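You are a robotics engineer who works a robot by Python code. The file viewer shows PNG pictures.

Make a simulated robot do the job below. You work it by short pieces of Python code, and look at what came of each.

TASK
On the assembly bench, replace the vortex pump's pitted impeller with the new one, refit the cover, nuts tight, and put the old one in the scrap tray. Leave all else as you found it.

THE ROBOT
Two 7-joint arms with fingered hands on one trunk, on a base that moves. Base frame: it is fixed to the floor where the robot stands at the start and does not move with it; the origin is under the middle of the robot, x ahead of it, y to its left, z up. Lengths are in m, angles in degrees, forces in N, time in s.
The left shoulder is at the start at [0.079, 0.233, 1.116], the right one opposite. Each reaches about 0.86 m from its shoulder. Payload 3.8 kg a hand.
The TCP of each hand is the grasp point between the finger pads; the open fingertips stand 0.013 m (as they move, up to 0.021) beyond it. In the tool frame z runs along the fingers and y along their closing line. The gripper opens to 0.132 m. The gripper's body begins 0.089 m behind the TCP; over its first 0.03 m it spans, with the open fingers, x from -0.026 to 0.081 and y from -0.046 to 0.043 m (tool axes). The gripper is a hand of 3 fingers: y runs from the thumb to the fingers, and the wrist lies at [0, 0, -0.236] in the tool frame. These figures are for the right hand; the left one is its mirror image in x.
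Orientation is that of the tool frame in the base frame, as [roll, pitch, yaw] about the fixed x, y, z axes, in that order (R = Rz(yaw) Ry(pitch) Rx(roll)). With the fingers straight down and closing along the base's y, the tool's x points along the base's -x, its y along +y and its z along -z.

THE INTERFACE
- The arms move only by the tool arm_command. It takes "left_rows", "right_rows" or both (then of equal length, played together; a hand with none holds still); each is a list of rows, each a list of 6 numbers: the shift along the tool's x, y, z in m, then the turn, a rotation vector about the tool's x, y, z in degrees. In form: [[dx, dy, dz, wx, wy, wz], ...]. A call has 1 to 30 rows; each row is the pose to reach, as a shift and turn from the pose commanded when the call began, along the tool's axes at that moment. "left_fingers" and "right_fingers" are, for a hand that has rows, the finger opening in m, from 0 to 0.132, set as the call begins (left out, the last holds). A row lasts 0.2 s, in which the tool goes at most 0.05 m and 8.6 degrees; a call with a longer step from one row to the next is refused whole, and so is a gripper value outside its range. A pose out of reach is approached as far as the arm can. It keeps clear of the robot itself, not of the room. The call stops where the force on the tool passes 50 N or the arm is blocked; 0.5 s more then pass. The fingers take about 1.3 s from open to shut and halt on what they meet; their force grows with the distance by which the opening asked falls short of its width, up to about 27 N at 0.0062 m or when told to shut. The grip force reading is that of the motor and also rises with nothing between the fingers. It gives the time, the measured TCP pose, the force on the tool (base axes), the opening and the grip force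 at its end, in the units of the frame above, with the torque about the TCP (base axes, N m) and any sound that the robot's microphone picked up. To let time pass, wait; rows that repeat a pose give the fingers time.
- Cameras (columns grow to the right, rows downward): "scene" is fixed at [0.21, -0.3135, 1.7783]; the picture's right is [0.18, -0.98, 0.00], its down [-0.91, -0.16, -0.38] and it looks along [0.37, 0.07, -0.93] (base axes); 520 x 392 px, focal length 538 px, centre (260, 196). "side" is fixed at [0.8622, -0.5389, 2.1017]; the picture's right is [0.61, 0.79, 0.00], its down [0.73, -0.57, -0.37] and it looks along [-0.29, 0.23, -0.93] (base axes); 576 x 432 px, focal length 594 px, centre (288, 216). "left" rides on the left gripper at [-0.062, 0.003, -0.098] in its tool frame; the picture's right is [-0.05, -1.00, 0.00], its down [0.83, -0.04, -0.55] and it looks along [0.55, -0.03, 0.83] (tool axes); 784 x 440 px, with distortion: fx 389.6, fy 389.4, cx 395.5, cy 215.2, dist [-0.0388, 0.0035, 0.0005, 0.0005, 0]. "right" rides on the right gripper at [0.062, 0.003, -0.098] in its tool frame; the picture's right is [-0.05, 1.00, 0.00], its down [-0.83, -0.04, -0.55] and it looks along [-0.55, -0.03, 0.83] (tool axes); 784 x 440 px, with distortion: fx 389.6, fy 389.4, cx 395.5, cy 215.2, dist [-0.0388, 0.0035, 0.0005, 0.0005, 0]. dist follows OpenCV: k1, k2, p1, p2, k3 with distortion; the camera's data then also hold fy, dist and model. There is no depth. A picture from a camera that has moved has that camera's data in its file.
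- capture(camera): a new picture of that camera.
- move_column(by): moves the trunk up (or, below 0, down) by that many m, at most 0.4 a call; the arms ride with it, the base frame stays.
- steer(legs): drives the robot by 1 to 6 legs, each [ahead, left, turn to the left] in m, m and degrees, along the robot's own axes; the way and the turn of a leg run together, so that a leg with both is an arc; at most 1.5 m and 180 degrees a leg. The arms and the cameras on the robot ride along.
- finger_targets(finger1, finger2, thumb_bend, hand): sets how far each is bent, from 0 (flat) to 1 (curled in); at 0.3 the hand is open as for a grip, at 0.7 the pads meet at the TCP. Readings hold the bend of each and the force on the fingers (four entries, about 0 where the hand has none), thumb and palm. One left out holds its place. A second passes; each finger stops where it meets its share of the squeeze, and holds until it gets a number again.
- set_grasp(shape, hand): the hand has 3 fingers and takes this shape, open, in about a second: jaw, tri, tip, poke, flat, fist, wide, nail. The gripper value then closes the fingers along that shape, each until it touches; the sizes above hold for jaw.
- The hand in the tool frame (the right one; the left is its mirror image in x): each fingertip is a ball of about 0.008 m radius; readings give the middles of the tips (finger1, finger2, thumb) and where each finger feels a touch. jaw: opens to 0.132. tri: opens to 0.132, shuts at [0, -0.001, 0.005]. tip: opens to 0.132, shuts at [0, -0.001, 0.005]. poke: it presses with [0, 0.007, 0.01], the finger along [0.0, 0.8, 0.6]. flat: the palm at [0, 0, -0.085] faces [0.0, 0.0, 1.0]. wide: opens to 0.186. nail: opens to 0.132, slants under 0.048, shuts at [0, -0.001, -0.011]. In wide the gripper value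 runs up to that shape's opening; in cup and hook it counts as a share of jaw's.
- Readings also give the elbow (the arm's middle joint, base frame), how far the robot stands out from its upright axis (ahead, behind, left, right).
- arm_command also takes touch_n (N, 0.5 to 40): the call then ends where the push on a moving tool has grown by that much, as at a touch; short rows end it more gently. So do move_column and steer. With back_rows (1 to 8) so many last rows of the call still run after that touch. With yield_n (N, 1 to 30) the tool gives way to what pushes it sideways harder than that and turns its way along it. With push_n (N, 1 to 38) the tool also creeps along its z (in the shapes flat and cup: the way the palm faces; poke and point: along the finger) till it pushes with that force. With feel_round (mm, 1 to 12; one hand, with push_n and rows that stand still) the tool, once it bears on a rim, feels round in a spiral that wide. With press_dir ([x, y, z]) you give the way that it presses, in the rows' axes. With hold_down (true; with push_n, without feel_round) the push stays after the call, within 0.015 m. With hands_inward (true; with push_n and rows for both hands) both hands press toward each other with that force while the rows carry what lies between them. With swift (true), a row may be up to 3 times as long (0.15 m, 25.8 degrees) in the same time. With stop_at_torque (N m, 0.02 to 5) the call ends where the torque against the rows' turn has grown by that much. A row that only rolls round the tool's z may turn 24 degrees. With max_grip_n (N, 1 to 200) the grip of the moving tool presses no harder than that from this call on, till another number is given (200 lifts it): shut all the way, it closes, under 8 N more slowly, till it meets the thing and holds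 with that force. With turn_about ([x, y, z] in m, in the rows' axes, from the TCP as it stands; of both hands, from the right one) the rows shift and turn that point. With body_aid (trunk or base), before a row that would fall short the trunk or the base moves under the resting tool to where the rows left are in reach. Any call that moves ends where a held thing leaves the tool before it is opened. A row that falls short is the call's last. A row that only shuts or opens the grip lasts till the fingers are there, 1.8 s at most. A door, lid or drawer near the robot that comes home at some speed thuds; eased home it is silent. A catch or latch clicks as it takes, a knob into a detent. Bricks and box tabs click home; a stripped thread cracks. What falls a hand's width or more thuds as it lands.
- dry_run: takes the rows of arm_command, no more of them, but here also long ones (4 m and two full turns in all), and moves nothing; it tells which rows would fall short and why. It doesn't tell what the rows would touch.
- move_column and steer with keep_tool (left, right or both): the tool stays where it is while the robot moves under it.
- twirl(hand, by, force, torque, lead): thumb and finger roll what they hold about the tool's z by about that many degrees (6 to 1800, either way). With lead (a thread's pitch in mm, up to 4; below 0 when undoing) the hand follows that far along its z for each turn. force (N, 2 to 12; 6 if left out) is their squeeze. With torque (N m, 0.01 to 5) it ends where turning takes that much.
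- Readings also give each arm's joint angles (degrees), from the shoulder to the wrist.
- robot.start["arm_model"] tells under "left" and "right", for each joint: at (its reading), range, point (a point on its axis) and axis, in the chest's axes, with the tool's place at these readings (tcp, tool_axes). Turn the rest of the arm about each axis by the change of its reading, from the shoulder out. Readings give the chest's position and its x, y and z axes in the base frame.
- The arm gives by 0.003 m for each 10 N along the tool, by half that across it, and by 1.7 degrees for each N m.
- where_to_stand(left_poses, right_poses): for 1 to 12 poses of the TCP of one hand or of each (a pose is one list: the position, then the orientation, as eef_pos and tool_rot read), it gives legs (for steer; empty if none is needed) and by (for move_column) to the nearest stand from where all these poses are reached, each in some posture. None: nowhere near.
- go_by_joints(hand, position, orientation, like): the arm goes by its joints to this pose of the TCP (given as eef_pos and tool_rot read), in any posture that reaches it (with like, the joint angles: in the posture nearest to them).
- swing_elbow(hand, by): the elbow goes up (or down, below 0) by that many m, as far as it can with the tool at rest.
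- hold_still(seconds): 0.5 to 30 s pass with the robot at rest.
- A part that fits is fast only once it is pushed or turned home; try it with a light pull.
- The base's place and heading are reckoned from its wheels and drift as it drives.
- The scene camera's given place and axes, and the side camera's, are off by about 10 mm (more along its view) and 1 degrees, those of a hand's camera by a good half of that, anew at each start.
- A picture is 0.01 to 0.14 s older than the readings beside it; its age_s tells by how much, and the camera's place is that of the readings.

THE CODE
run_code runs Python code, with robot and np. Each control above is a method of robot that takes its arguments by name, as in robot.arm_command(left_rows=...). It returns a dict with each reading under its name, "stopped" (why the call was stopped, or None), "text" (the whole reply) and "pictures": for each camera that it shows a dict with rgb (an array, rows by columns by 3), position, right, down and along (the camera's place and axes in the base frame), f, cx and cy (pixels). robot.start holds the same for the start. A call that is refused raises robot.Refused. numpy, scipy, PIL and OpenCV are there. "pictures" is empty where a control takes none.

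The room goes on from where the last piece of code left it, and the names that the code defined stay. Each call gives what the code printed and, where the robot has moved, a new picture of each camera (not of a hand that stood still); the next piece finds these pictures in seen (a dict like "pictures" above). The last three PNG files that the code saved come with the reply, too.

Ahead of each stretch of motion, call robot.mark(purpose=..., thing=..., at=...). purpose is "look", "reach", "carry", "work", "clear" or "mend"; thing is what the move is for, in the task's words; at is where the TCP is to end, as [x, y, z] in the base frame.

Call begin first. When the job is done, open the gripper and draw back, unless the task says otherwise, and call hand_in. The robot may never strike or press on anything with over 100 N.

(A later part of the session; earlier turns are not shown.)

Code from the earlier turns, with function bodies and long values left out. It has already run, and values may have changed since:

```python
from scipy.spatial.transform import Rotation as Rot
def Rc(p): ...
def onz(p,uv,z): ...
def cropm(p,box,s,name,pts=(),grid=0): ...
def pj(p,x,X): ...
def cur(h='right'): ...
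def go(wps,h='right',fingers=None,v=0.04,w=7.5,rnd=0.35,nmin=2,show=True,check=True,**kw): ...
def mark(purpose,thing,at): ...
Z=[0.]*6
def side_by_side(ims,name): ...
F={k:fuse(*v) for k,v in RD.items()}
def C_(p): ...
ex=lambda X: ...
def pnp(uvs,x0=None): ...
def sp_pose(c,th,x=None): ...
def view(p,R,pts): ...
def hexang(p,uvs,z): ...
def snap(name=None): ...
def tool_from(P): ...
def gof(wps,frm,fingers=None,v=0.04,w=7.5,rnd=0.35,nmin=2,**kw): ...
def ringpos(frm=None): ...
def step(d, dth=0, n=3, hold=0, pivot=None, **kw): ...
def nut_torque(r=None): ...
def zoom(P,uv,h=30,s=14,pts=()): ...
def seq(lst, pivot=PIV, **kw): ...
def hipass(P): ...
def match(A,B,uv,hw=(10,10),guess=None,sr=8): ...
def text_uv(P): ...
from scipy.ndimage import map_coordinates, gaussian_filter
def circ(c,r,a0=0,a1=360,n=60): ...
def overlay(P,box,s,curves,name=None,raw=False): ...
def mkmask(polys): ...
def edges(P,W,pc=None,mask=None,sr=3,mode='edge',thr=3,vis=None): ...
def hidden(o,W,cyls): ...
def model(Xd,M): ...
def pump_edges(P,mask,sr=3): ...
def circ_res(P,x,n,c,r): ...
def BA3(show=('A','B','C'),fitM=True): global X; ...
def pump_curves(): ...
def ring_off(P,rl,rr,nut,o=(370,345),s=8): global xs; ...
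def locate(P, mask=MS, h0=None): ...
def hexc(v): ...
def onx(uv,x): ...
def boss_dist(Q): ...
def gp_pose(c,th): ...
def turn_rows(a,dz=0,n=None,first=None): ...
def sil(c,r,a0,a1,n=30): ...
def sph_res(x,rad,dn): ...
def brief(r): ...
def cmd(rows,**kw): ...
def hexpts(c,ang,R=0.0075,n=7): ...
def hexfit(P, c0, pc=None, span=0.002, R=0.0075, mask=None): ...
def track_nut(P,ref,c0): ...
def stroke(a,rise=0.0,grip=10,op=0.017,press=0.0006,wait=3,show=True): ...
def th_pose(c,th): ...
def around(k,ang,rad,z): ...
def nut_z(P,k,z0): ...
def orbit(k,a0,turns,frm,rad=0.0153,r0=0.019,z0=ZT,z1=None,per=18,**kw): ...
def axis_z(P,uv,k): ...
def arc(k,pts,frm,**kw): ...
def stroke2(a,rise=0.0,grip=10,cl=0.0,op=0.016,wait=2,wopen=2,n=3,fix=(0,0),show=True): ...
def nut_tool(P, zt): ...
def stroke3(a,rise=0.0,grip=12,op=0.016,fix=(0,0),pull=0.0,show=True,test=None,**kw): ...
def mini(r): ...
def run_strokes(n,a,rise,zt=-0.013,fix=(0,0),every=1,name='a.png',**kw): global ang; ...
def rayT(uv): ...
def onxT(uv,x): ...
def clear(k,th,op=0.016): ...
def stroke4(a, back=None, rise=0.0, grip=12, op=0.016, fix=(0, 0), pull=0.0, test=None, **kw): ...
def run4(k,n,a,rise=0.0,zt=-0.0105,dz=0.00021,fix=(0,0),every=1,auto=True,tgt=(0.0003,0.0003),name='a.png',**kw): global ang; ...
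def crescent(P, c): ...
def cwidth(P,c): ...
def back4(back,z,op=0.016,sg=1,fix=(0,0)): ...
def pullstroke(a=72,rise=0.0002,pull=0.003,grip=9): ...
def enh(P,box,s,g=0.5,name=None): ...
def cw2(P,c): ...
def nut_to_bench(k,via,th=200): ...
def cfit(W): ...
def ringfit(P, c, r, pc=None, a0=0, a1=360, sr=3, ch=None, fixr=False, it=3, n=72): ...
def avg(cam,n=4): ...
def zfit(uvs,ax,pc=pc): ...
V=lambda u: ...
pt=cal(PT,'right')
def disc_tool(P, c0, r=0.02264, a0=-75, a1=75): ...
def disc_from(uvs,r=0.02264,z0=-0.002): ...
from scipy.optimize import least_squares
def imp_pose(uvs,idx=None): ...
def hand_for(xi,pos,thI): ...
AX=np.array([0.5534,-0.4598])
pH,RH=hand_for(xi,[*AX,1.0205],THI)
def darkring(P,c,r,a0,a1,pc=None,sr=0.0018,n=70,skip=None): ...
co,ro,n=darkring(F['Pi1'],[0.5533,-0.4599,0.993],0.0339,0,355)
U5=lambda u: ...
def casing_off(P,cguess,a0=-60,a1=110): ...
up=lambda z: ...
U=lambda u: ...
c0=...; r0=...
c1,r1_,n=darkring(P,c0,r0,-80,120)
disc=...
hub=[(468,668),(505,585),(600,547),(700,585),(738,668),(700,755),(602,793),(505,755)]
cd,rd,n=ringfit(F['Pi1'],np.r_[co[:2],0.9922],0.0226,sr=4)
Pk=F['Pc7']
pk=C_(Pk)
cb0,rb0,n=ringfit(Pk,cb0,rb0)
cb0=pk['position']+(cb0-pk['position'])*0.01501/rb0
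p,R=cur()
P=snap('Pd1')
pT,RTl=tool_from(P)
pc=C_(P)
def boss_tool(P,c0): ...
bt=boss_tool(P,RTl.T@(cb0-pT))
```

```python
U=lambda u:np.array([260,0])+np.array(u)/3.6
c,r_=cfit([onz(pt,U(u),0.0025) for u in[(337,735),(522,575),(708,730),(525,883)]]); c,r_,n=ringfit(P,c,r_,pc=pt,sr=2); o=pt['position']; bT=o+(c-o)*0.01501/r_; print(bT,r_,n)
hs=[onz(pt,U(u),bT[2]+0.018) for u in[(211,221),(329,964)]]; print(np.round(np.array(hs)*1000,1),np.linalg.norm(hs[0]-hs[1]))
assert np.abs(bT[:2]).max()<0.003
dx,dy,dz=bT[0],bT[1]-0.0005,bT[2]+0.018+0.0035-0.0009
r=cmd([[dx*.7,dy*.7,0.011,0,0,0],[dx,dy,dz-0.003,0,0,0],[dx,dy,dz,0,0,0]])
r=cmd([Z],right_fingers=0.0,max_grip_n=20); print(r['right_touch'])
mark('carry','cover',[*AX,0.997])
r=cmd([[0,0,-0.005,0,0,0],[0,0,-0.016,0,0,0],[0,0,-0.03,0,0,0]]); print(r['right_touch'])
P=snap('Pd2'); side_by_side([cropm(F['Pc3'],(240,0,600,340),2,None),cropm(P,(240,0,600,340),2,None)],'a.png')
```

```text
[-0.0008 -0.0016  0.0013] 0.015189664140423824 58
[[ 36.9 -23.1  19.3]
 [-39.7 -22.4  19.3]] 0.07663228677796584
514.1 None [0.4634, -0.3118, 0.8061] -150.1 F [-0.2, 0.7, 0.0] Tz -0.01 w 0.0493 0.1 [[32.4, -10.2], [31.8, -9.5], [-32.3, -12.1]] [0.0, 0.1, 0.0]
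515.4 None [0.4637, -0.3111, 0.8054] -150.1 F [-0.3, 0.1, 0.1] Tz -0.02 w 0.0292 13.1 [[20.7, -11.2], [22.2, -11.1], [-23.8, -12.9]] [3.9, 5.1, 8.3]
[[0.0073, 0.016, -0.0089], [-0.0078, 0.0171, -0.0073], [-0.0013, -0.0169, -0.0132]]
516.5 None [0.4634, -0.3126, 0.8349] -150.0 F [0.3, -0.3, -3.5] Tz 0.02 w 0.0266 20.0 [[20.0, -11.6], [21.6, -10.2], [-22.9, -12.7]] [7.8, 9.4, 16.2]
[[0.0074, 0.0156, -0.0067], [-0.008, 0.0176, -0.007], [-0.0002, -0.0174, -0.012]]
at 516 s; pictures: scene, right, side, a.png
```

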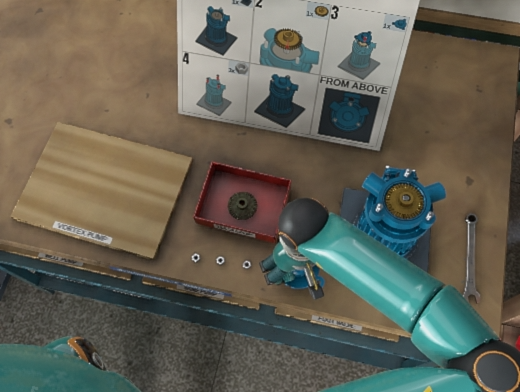

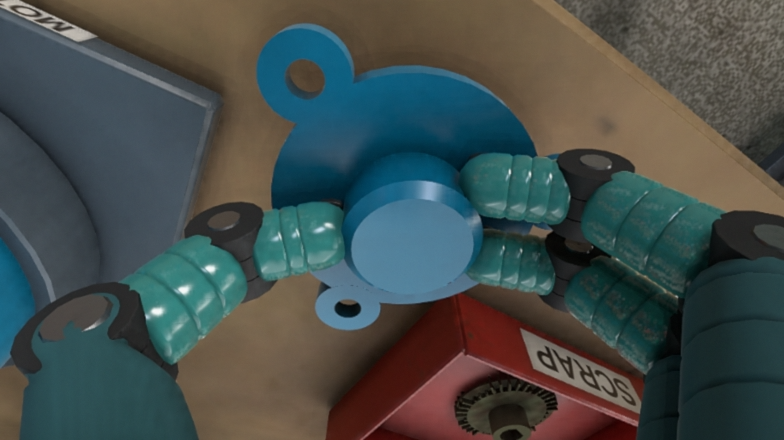

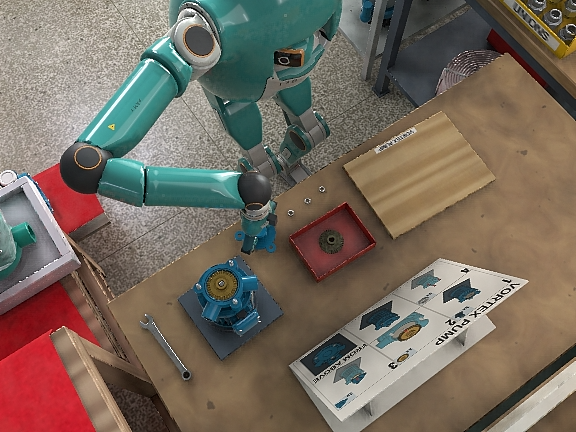

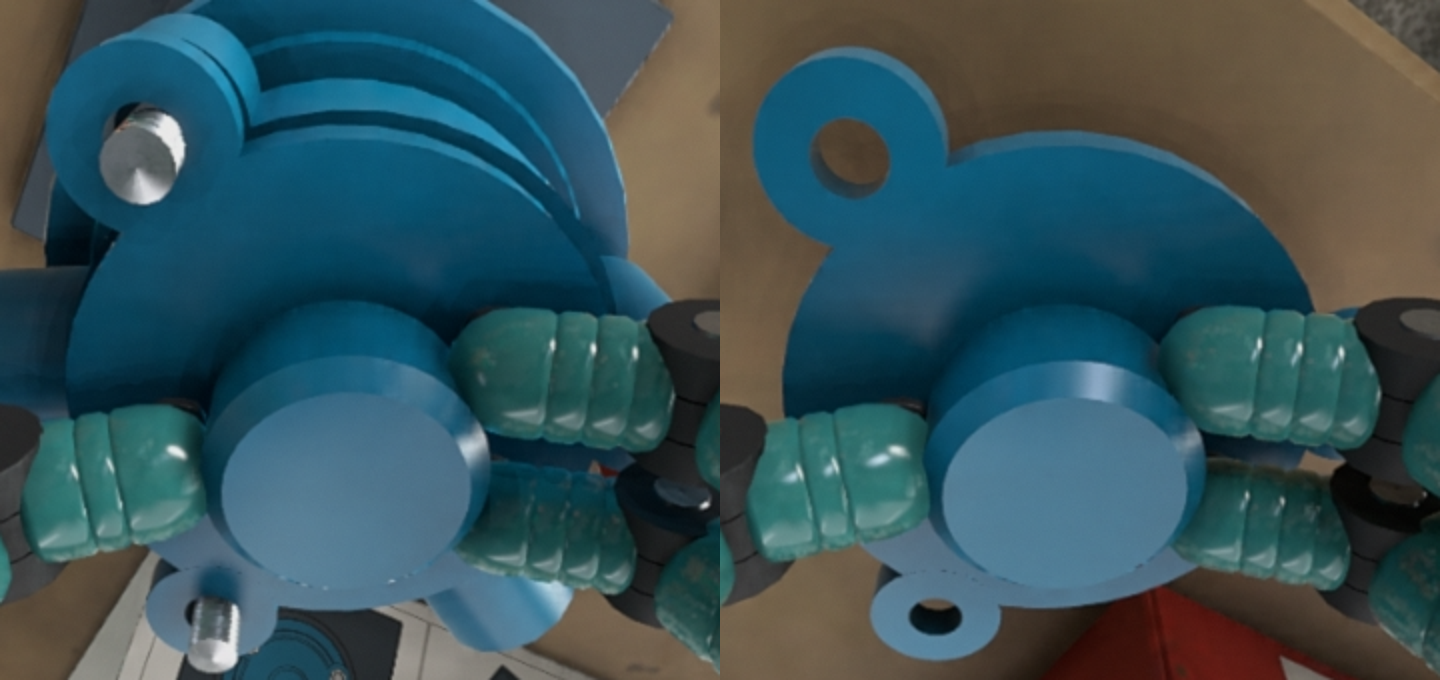

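```python
def arc(c,r,a0,a1,n):
    a=np.radians(np.linspace(a0,a1,n)); N=np.c_[np.cos(a),np.sin(a),0*a]; return np.array(c)+r*N,N
def cover_curves(q):
    rh,rl,rr,rb,hb,rc=q
    hC=np.array([np.cos(np.radians(-30)),np.sin(np.radians(-30)),0])*rc; hA=hC*[-1,1,1]
    return [arc(hC,rh,-100,70,16),arc(hC,rh,120,220,8),arc(hA,rh,0,345,20),arc(hC,rl,-150,-55,14),arc(hA,rl,140,290,16),arc([0,0,0],rr,-85,-50,10),arc([0,0,0],rr,150,185,10),arc([0,0,-hb],rb,0,350,36)]
def edge_fit(P,pc,curves_f,x0,free,srs=(4,2.5,1.5,1.2),xs=None,thr=1.2,show=None):
    g=gaussian_filter(P['rgb'].astype(float),(0.7,0.7,0)); x=np.array(x0,float)
    for sr in srs:
        W,N=curves_f(x); uv=pj(pc,np.zeros(6),W); nv=pj(pc,np.zeros(6),W+N*1e-4)-uv
        T=np.cross(N,[0,0,1]); tv=pj(pc,np.zeros(6),W+T*1e-4)-uv; tv/=np.linalg.norm(tv,axis=1)[:,None]; nv=np.c_[-tv[:,1],tv[:,0]]
        s=np.linspace(-sr,sr,41); Q=uv[:,None]+s[None,:,None]*nv[:,None]
        v=np.stack([map_coordinates(g[...,k],[Q[...,1]-.5,Q[...,0]-.5],order=3,mode='nearest') for k in range(3)],-1)
        G=np.linalg.norm(np.gradient(v,s,axis=1),axis=-1); i=G.argmax(1); ok=(i>0)&(i<40)&(G.max(1)>thr); E=Q[np.arange(len(W)),i]
        def f(y):
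            xx=x.copy(); xx[free]=y; return (((pj(pc,np.zeros(6),curves_f(xx)[0])-E)*nv).sum(1))[ok]
        sol=least_squares(f,x[free],x_scale=np.array(xs)[free],loss='soft_l1',f_scale=0.25); x[free]=sol.x
    if show: cropm(P,show[0],show[1],show[2],list(pj(pc,np.zeros(6),curves_f(x)[0])))
    return x,int(ok.sum()),len(ok),float(np.sqrt(np.mean(sol.fun**2)))
def covf(x):
    cs=cover_curves(x[6:]); R=Rot.from_rotvec(x[3:6]).as_matrix(); return np.vstack([c[0] for c in cs])@R.T+x[:3],np.vstack([c[1] for c in cs])@R.T
XS=[1e-3]*3+[1e-2]*3+[1e-3]*6
x0=[-0.001,-0.001,0.0193,0,0,-0.008,0.0046,0.011,0.038,0.015,0.018,0.0442]
xb,*st=edge_fit(F['Pd1'],pt,covf,x0,[0,1,2,5,6,7,8,9,10],xs=XS,show=((260,0,560,300),3,'b.png')); print(np.round(xb*1000,2),st)
x0=xb.copy(); x0[:6]=[0,0.0003,-0.0025,0,0.01,-0.035]
xc,*st=edge_fit(P,pt,covf,x0,[0,1,2,3,4,5],srs=(7,5,3,1.5,1.2),xs=XS,show=((240,0,600,340),3,'a.png')); print(np.round(xc[:3]*1000,2),np.round(np.degrees(xc[3:6]),2),st)
```

```text
[-1.03 -1.76 19.28  0.    0.   -6.85  4.51 11.12 38.1  15.04 17.62 44.2 ] [130, 130, 0.2935696886782409]
[-0.17 -0.82 -2.18] [ 2.13  0.75 -0.41] [128, 130, 0.2736432131214842]
at 516 s; pictures: b.png, a.png
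```

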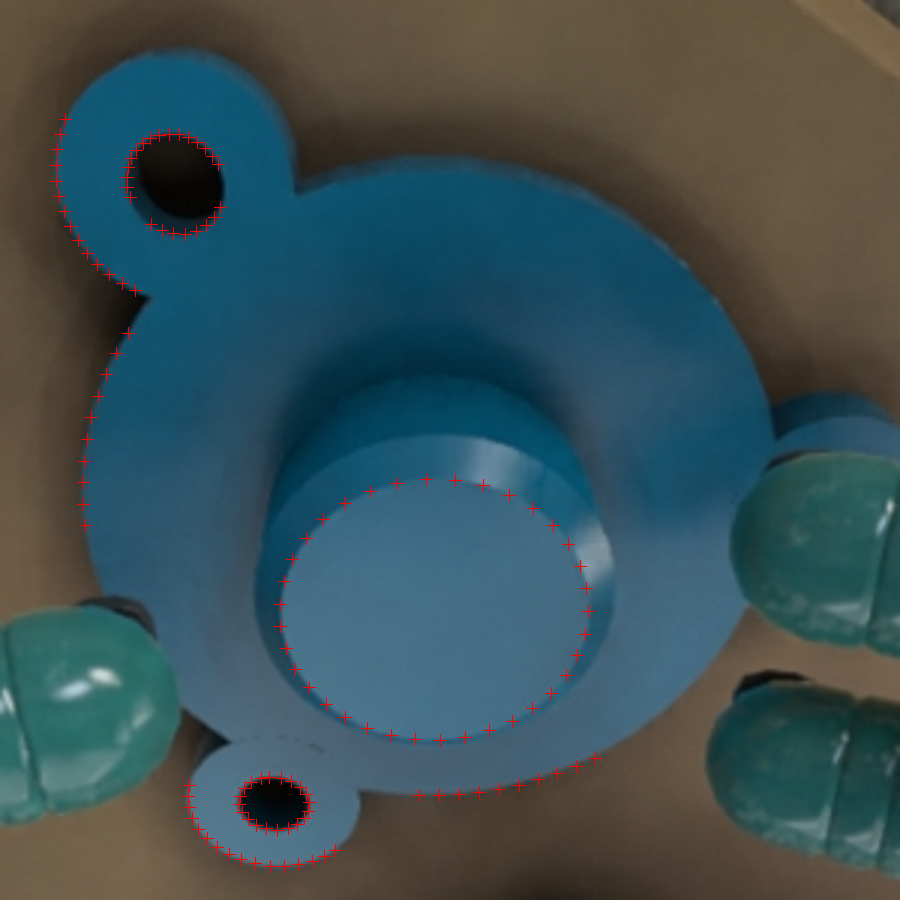

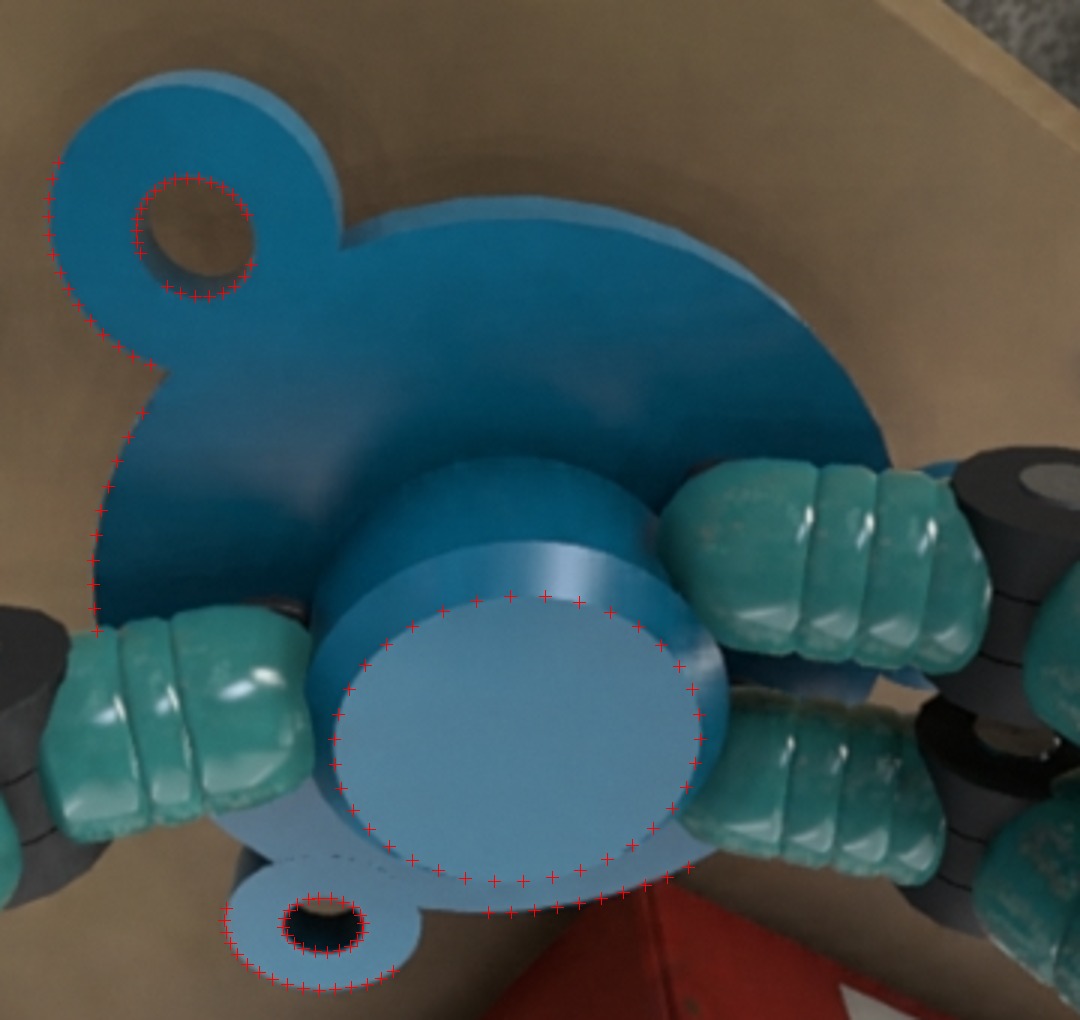

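```python
THC=209.35
pH,RH=hand_for(xc,[0.5534,-0.4598,1.0197],THC); p,R=cur()
r=go([([p[0],p[1],0.97],210),([0.475,-0.33,1.06],210),(pH+[0,0,0.035],RH),(pH,RH)],v=0.034,rnd=0.4)
P=snap('Pd3'); pT,RTl=tool_from(P); print(pT)
xc,*st=edge_fit(P,pt,covf,xc,[0,1,2,3,4,5],srs=(3,2,1.5,1.2),xs=XS); print(np.round(xc[:3]*1000,2),np.round(np.degrees(xc[3:6]),2),st)
enh(P,(180,0,600,340),3.4,0.8,'a.png'); enh(F['Pi1'],(180,0,600,340),3.4,0.8,'b.png')
```

```text
Traceback (most recent call last):
  File "code156", line 2, in <module>
    pH,RH=hand_for(xc,[0.5534,-0.4598,1.0197],THC); p,R=cur()
          ~~~~~~~~^^^^^^^^^^^^^^^^^^^^^^^^^^^^^^^^
  File "code146", line 2, in hand_for
    Rt=Rd(thI)@Rot.from_rotvec(xi[3:]).as_matrix().T; return np.array(pos)-Rt@xi[:3],Rt
               ~~~~~~~~~~~~~~~^^^^^^^^
ValueError: Expected `rot_vec` to have shape (3,) or (N, 3), got (9,)
at 516 s; pictures: none, as the robot has not moved
```

```python
pH,RH=hand_for(xc[:6],[0.5534,-0.4598,1.0197],THC); p,R=cur()
r=go([([p[0],p[1],0.97],210),([0.475,-0.33,1.06],210),(pH+[0,0,0.035],RH),(pH,RH)],v=0.034,rnd=0.4)
P=snap('Pd3'); pT,RTl=tool_from(P); print(pT)
xc,*st=edge_fit(P,pt,covf,xc,[0,1,2,3,4,5],srs=(3,2,1.5,1.2),xs=XS); print(np.round(xc[:3]*1000,2),np.round(np.degrees(xc[3:6]),2),st)
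enh(P,(180,0,600,340),3.4,0.8,'a.png'); enh(F['Pi1'],(180,0,600,340),3.4,0.8,'b.png')
```

```text
t 519.5 stop None | eef_pos=[0.5532, -0.4572, 1.0181] tool_rot=[178.0, 0.8, -151.0] wrist_force=[0.2, -1.0, -3.6] ft_torque=[-0.01, -0.02, -0.02] grip_width=0.0261 grasp_force=20.5
    right joints allow a turn about the tool's z of: [90.0, -250.0]
[ 0.553  -0.4578  1.0186]
[-0.34 -0.78 -1.98] [ 2.35  1.03 -0.57] [123, 130, 0.3022826100973929]
at 520 s; pictures: scene, right, side, a.png, b.png
```

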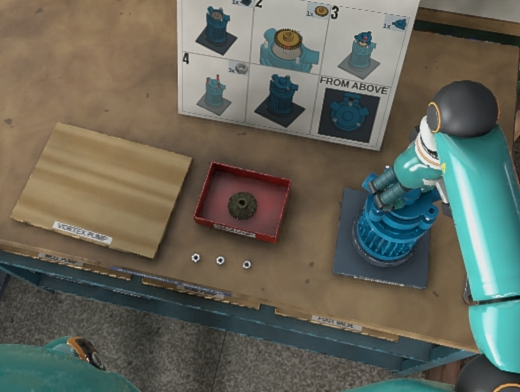

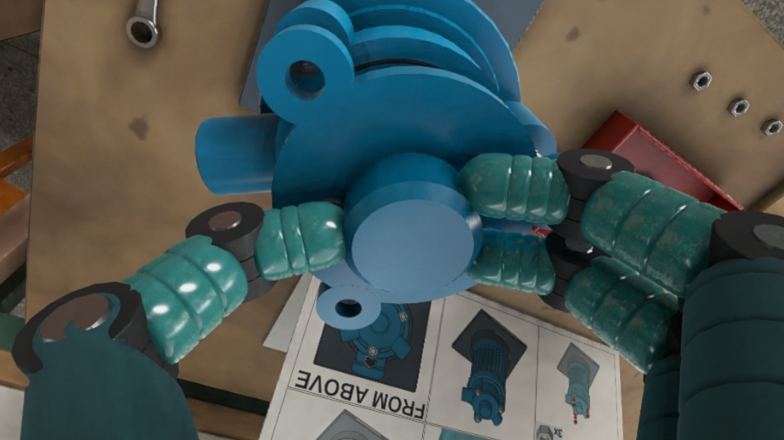

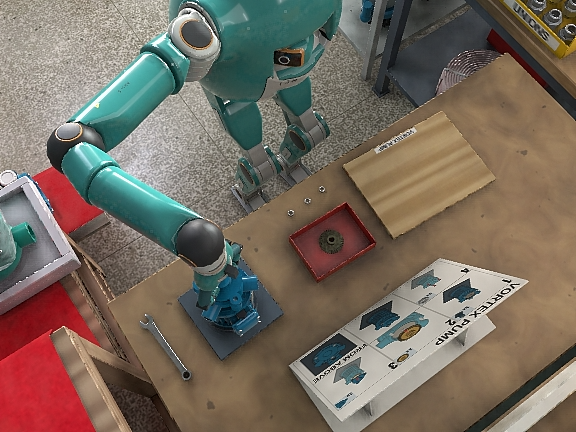

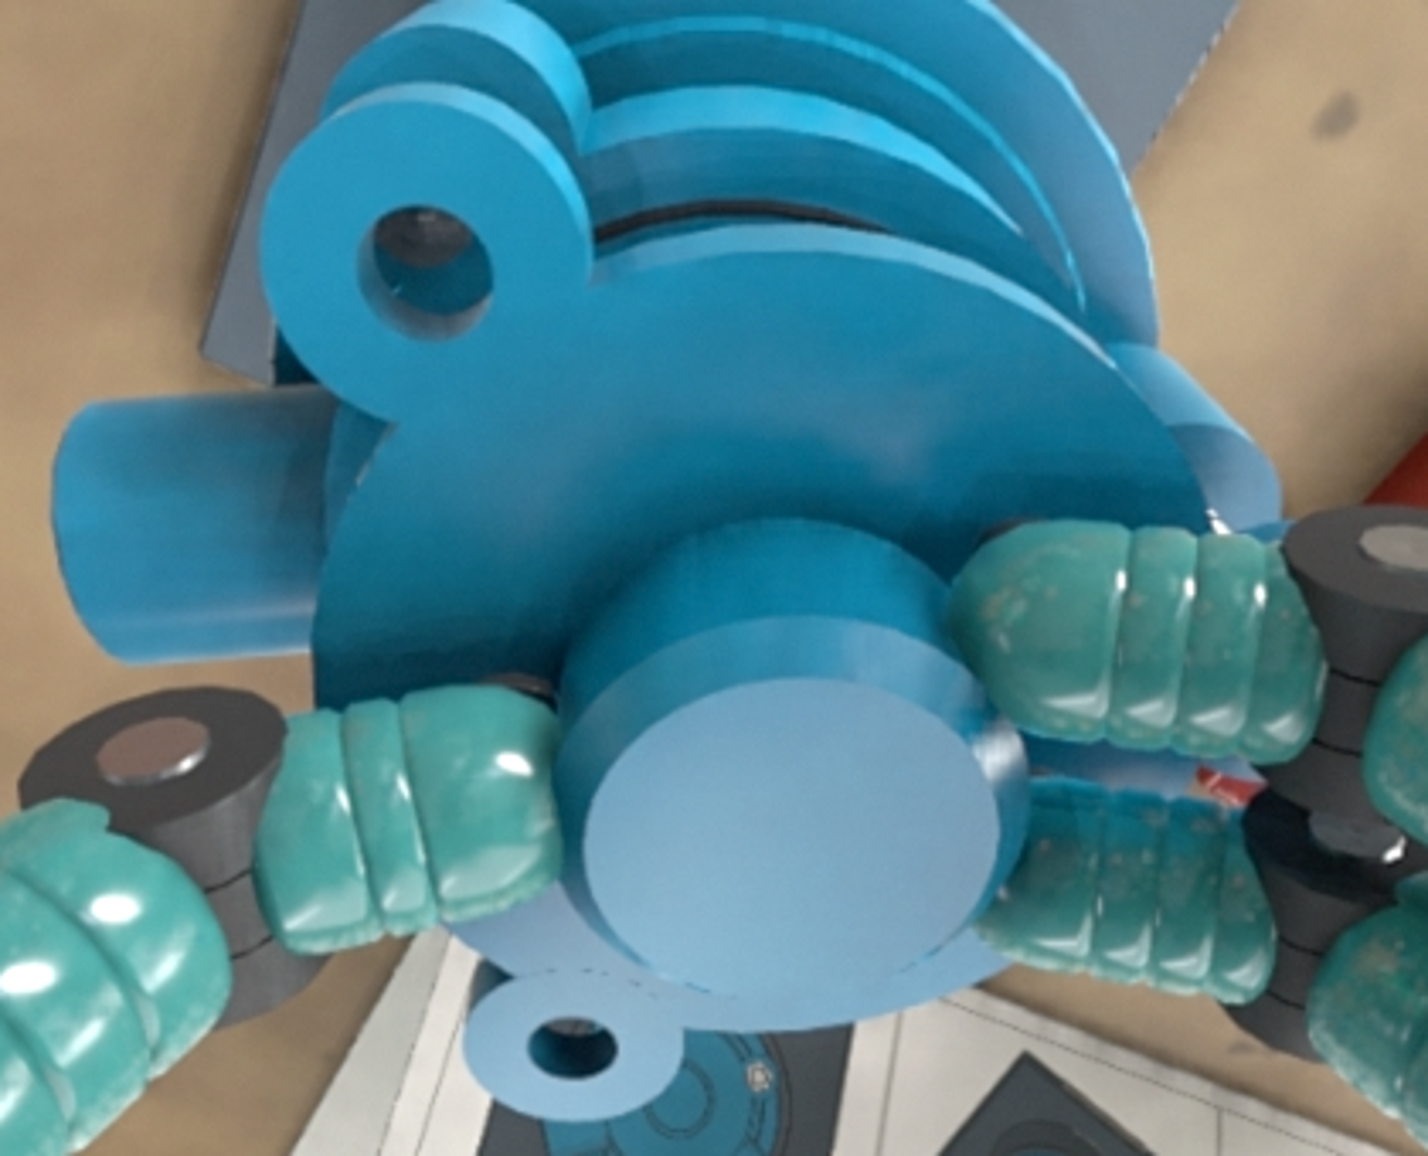

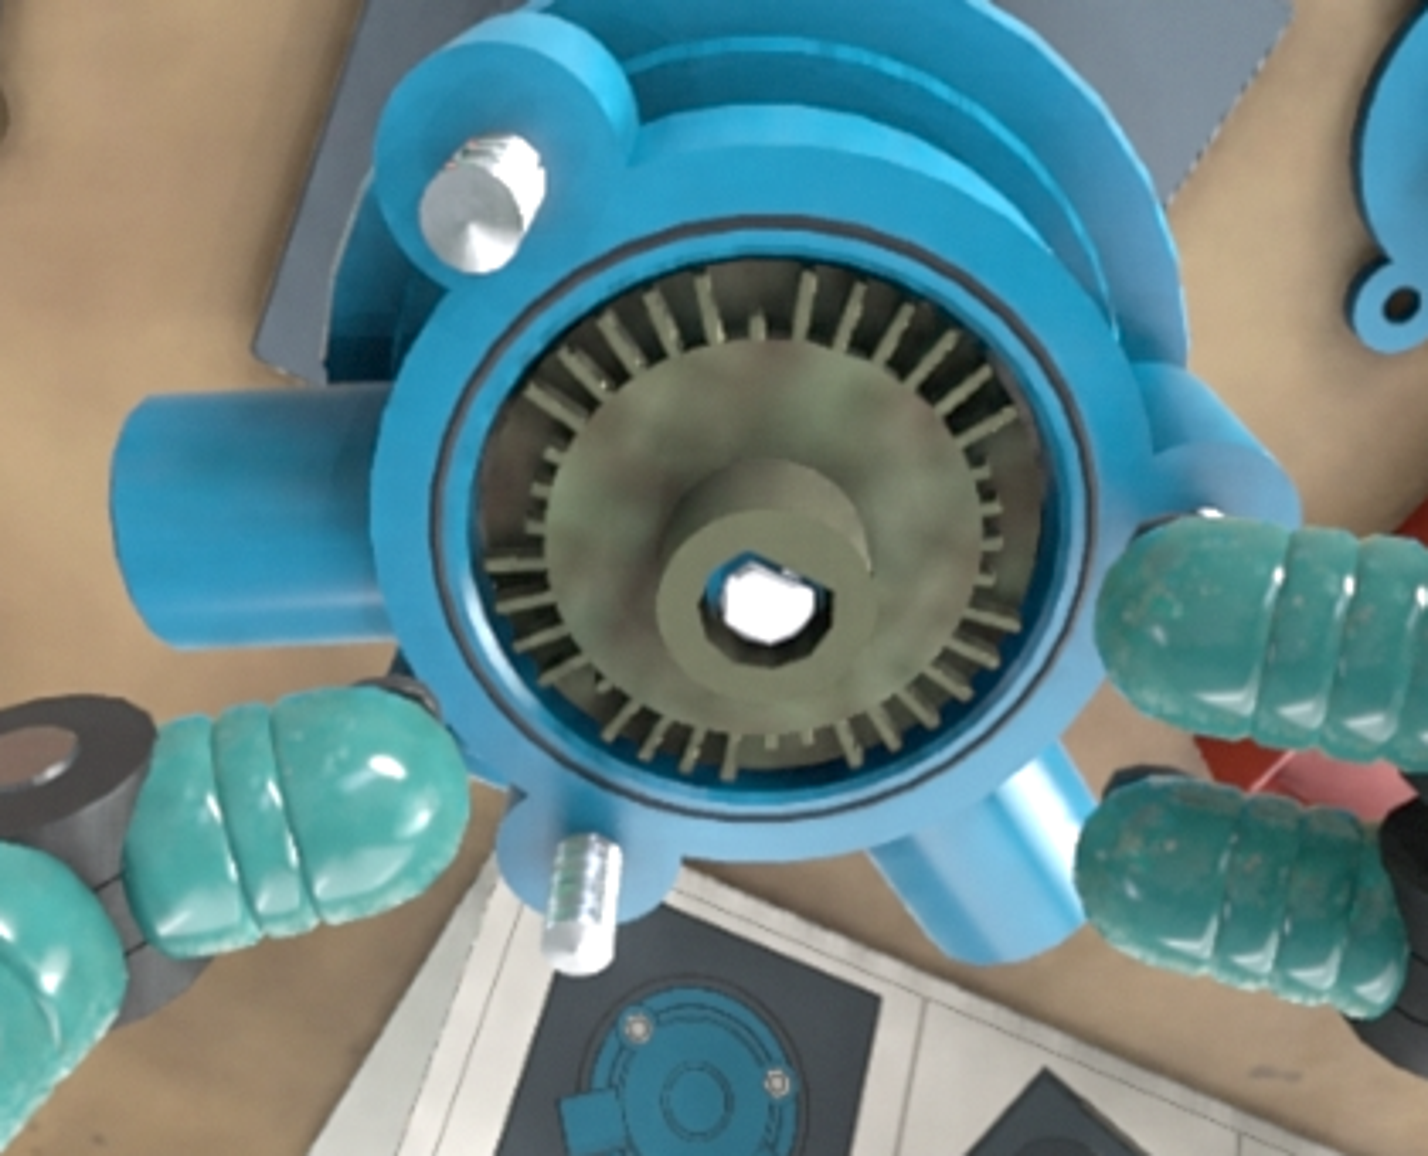

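```python
def casf_(parts):
    def f(x):
        rr,rl,rc,rs,zs=x[4:]; c=x[:3]; ya=np.degrees(x[3]); hd=lambda a,z=0:c+[rc*np.cos(np.radians(a+ya)),rc*np.sin(np.radians(a+ya)),z]
        D={'rim':arc(c,rr,165,218,24),'lugC':arc(hd(240),rl,150,245,20),'lugC2':arc(hd(240),rl,250,320,10),'lugB':arc(hd(120),rl,140,200,10),'studC':arc(hd(240,zs),rs,-30,80,14),'studC2':arc(hd(240,zs),rs,90,320,14),
           'rimL':arc(c,rr,265,320,14),'rimF':arc(c,rr,20,45,8),'lugA':arc(hd(0),rl,-70,-10,8),'lugA2':arc(hd(0),rl,60,100,6),'studA':arc(hd(0,zs),rs,-20,80,10)}
        return np.vstack([D[k][0] for k in parts]),np.vstack([D[k][1] for k in parts])
    return f
XS2=[1e-3]*3+[1e-2]+[1e-3]*5
allp=['rim','lugC','lugC2','lugB','studC','studC2','rimL','rimF','lugA','lugA2','studA']
k0,*st=edge_fit(F['Pi1'],C_(F['Pi1']),casf_(allp),[0.5534,-0.4599,0.993,-0.0113,0.0403,0.012,0.0442,0.004,0.0155],[0,1,2,3,4,5,7,8],xs=XS2,thr=0.8,show=((180,0,600,340),3.4,'b.png')); print(np.round(k0*1000,2),st)
hov=['rim','lugC','lugB','studC']
k1,*st=edge_fit(P,C_(P),casf_(hov),k0,[0,1,2],srs=(5,3,2,1.2),xs=XS2,thr=0.8,show=((180,0,600,340),3.4,'a.png')); print(np.round(k1*1000,2),st)
def hole_offsets(P,xc,k):
    pT,RTl=tool_from(P); Rc_=RTl@Rot.from_rotvec(xc[3:6]).as_matrix(); pcv=pT+RTl@xc[:3]; out=[]
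    for nm,a,h in(('C',-30,240),('A',210,0),('B',90,120)):
        hole=pcv+Rc_@[0.0442*np.cos(np.radians(a)),0.0442*np.sin(np.radians(a)),0.007]; hh_=np.radians(h)+k[3]
        stud=k[:3]+[0.0442*np.cos(hh_),0.0442*np.sin(hh_),k[8]]; out.append(stud-hole); print(nm,np.round((stud-hole)*1000,2))
    yaw=np.degrees(np.arctan2(Rc_[1,0],Rc_[0,0]))%360; print('mean',np.round(np.mean(out,0)*1000,2),'yaw to go %.2f'%(210+np.degrees(k[3])-yaw),'axis',np.round(Rc_[:,2],4)); return np.mean(out,0),210+np.degrees(k[3])-yaw
d,dy=hole_offsets(P,xc,k1)
```

```text
[ 553.07 -459.86  993.65  -12.21   40.06   10.98   44.2     3.99   15.65] [133, 138, 0.2389984341291329]
[ 553.3  -460.16  993.65  -12.21   40.06   10.98   44.2     3.99   15.65] [65, 68, 0.2702999940293872]
C [-0.58 -1.6  -4.54]
A [-0.35 -1.99 -4.15]
B [-0.12 -1.6  -4.02]
mean [-0.35 -1.73 -4.23] yaw to go -0.34 axis [-0.0019 -0.0068 -1.    ]
at 520 s; pictures: b.png, a.png
```

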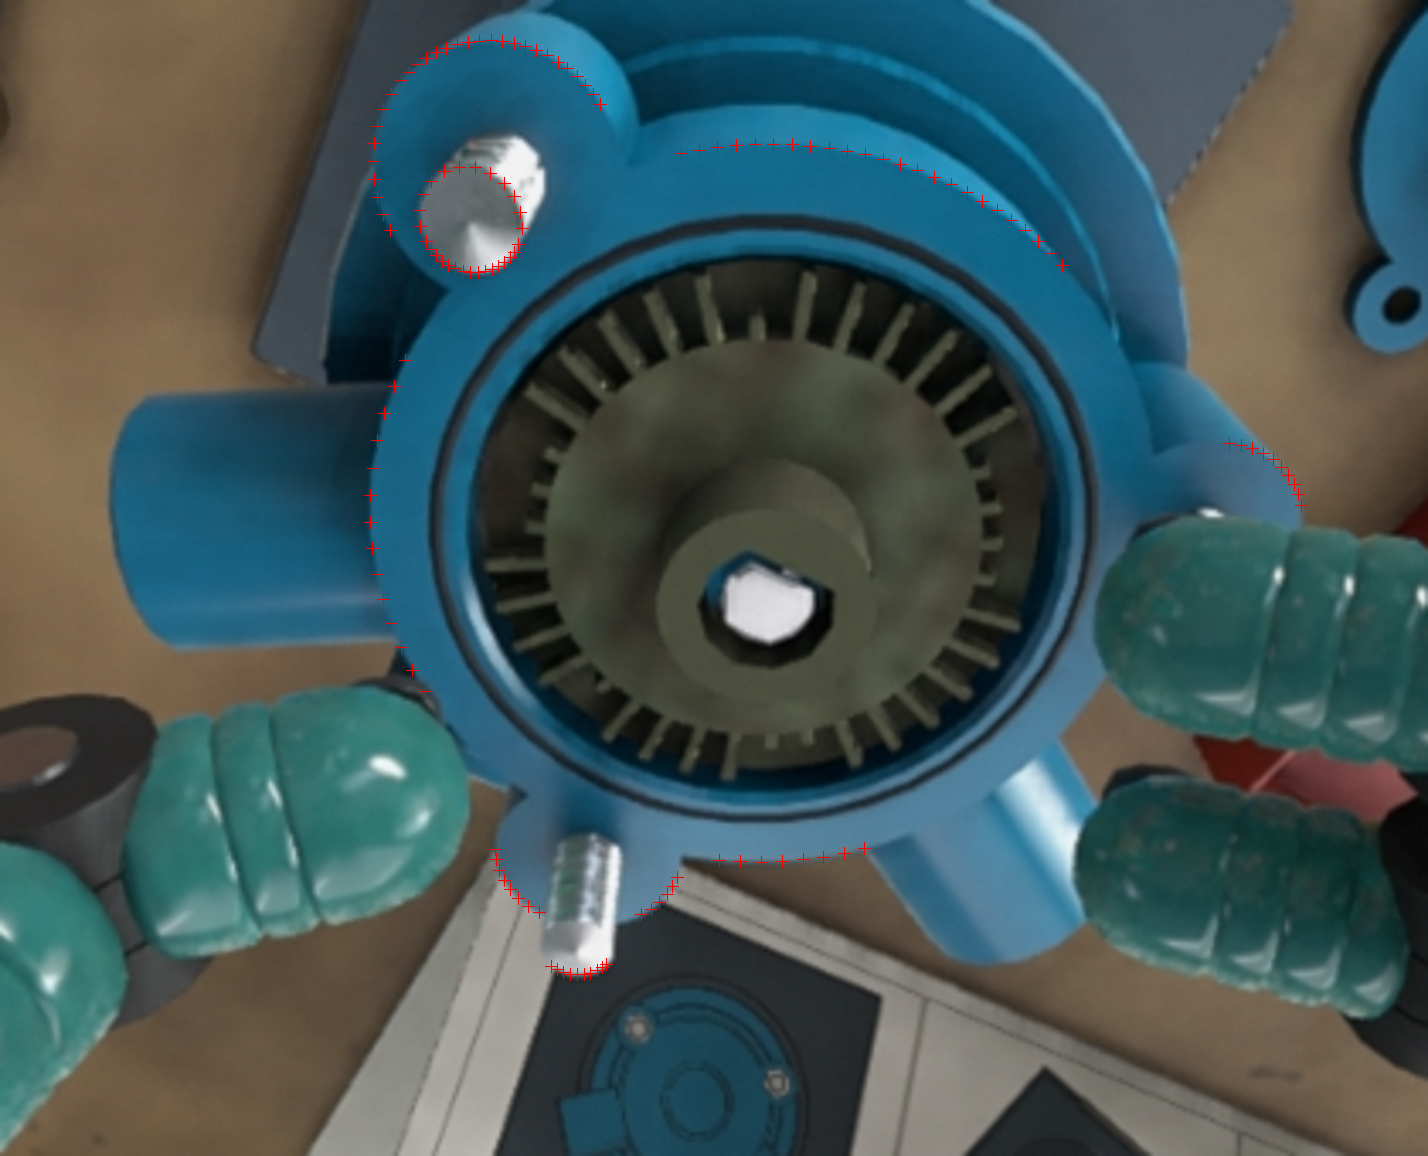

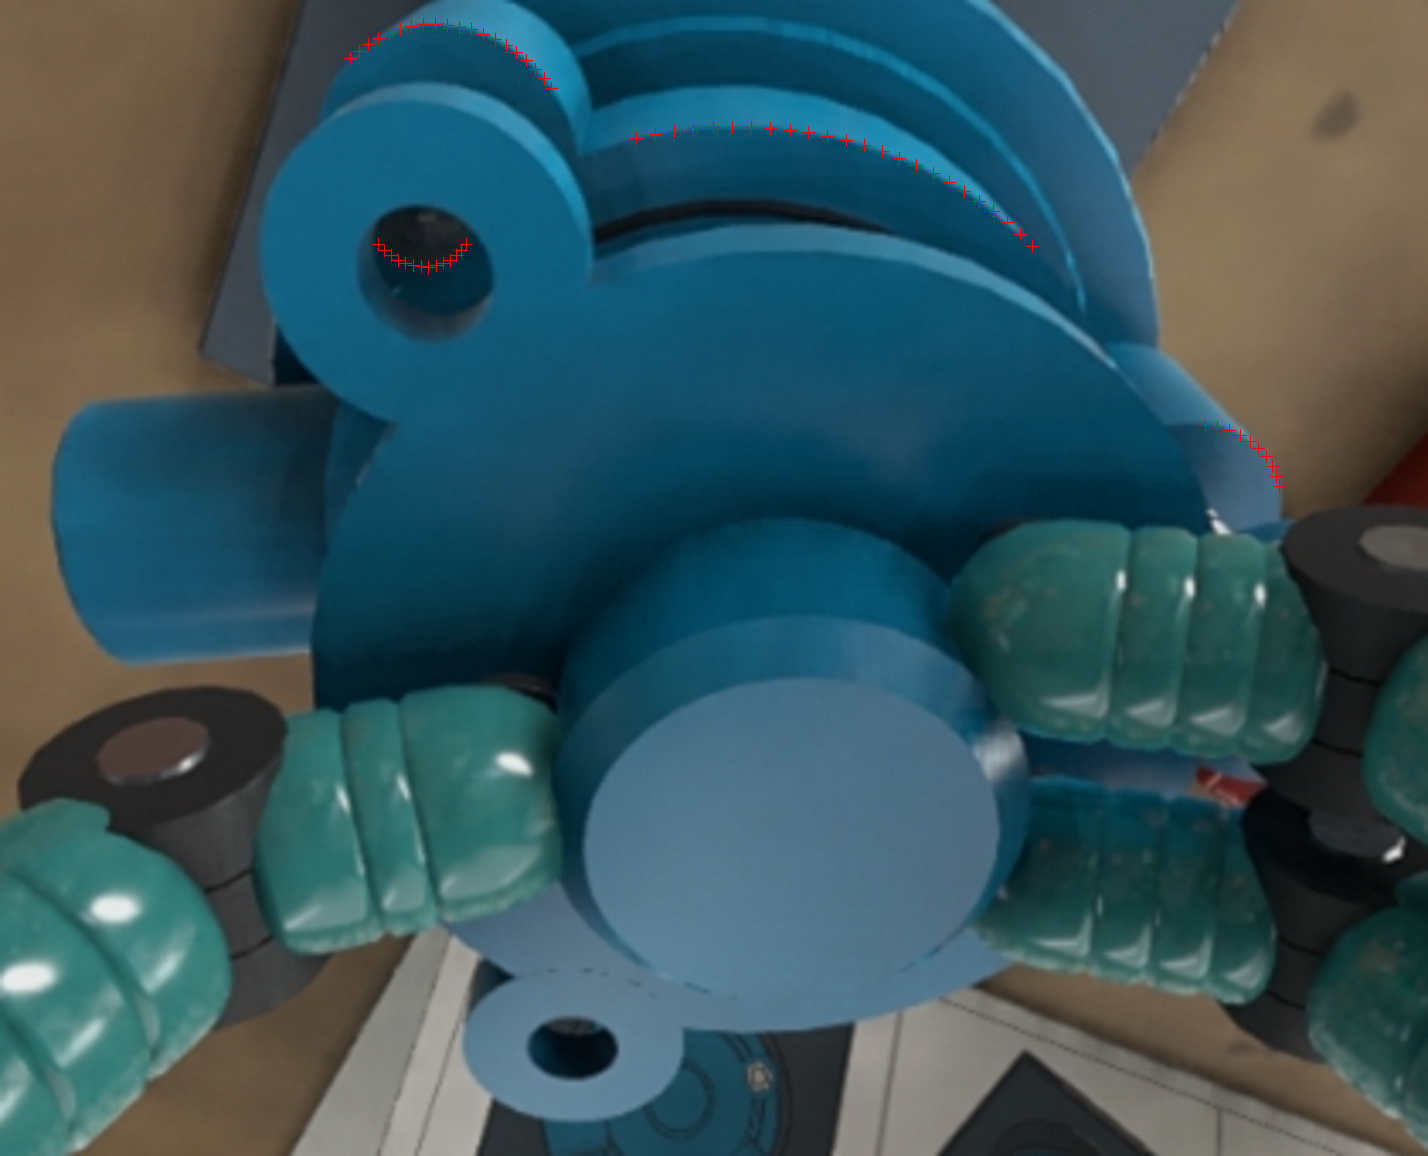

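```python
mark('work','cover',[0.5533,-0.459,0.998])
r=step([-0.00035,-0.0015,-0.002],dth=-0.3,n=2,hold=1)
def cov_meas(name,parts=hov):
    global xc,k1,P
    P=snap(name); xc,*st=edge_fit(P,pt,covf,xc,[0,1,2,3,4,5],srs=(3,2,1.5,1.2),xs=XS); print(np.round(xc[:3]*1000,2),np.round(np.degrees(xc[3:6]),2),st)
    k1,*st=edge_fit(P,C_(P),casf_(parts),k1,[0,1,2],srs=(5,3,2,1.2),xs=XS2,thr=0.8,show=((220,0,580,340),3.2,'a.png')); print(np.round(k1[:3]*1000,2),st)
    return hole_offsets(P,xc,k1)
d,dy=cov_meas('Pd4')
```

```text
t 520.2 stop None | eef_pos=[0.5516, -0.4586, 1.0169] tool_rot=[178.0, 0.8, -151.5] wrist_force=[-0.5, -0.6, -2.4] ft_torque=[-0.02, -0.01, 0.01] grip_width=0.0261 grasp_force=20.3
    right joints allow a turn about the tool's z of: [90.0, -250.0]
[-0.29 -0.77 -2.05] [ 2.31  1.06 -0.58] [125, 130, 0.2617857409902812]
[ 553.34 -459.39  993.14] [66, 68, 0.26862905138937676]
C [ 1.09  0.67 -3.05]
A [ 0.99  0.85 -2.67]
B [ 0.88  0.68 -2.54]
mean [ 0.99  0.73 -2.76] yaw to go 0.16 axis [-0.0019 -0.0066 -1.    ]
at 520 s; pictures: scene, side, a.png
```

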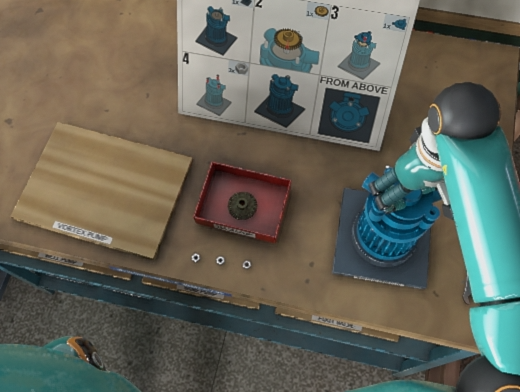

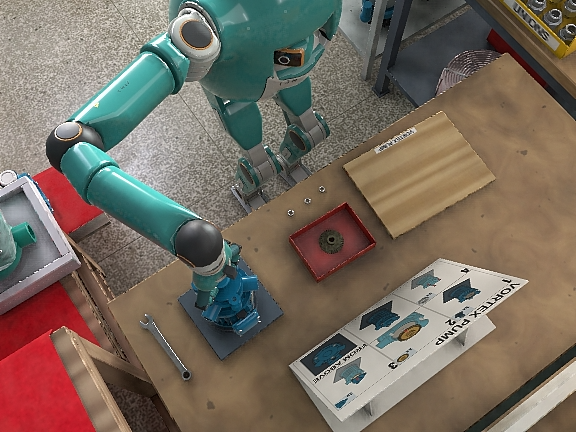

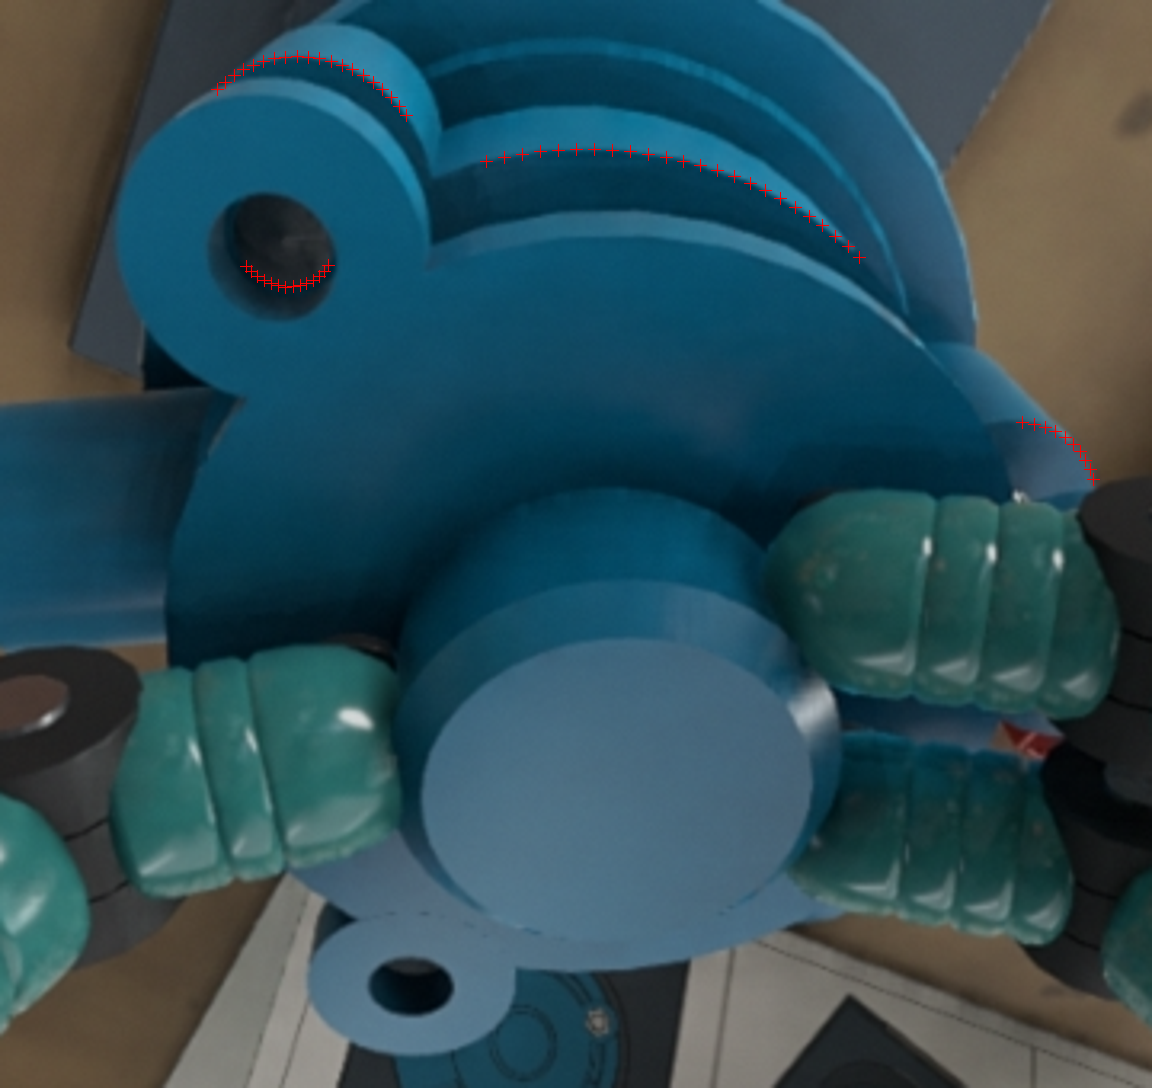

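```python
e=[0.0007,0.0005]
r=seq([([*e,-0.001],0.1)]+[([*e,-z],0.1) for z in(0.003,0.006,0.010,0.014,0.018,0.0215)],pivot=[0,0,0],touch_n=5); print(r['right_touch'])
P=snap('Pd5'); cropm(P,(220,0,580,340),3.2,'a.png')
```

```text
t 522.4 stop stopped in row 7 (right hand): the force on the tool changed by as much as was asked; the commanded pose now lies on the row's line, as far along as the tool got | eef_pos=[0.5528, -0.4584, 0.9988] tool_rot=[178.0, 0.8, -151.5] wrist_force=[0.5, -0.3, -2.2] ft_torque=[-0.02, 0.0, -0.01] grip_width=0.0262 grasp_force=20.3
    right joints allow a turn about the tool's z of: [90.0, -250.0] / stopped in row 7 (right hand): the force on the tool changed by as much as was asked; the commanded pose now lies on the row's line, as far along as the tool got
[[0.0068, 0.0147, -0.0075], [-0.009, 0.0172, -0.0066], [0.0009, -0.0168, -0.0112]]
at 522 s; pictures: scene, right, side, a.png
```

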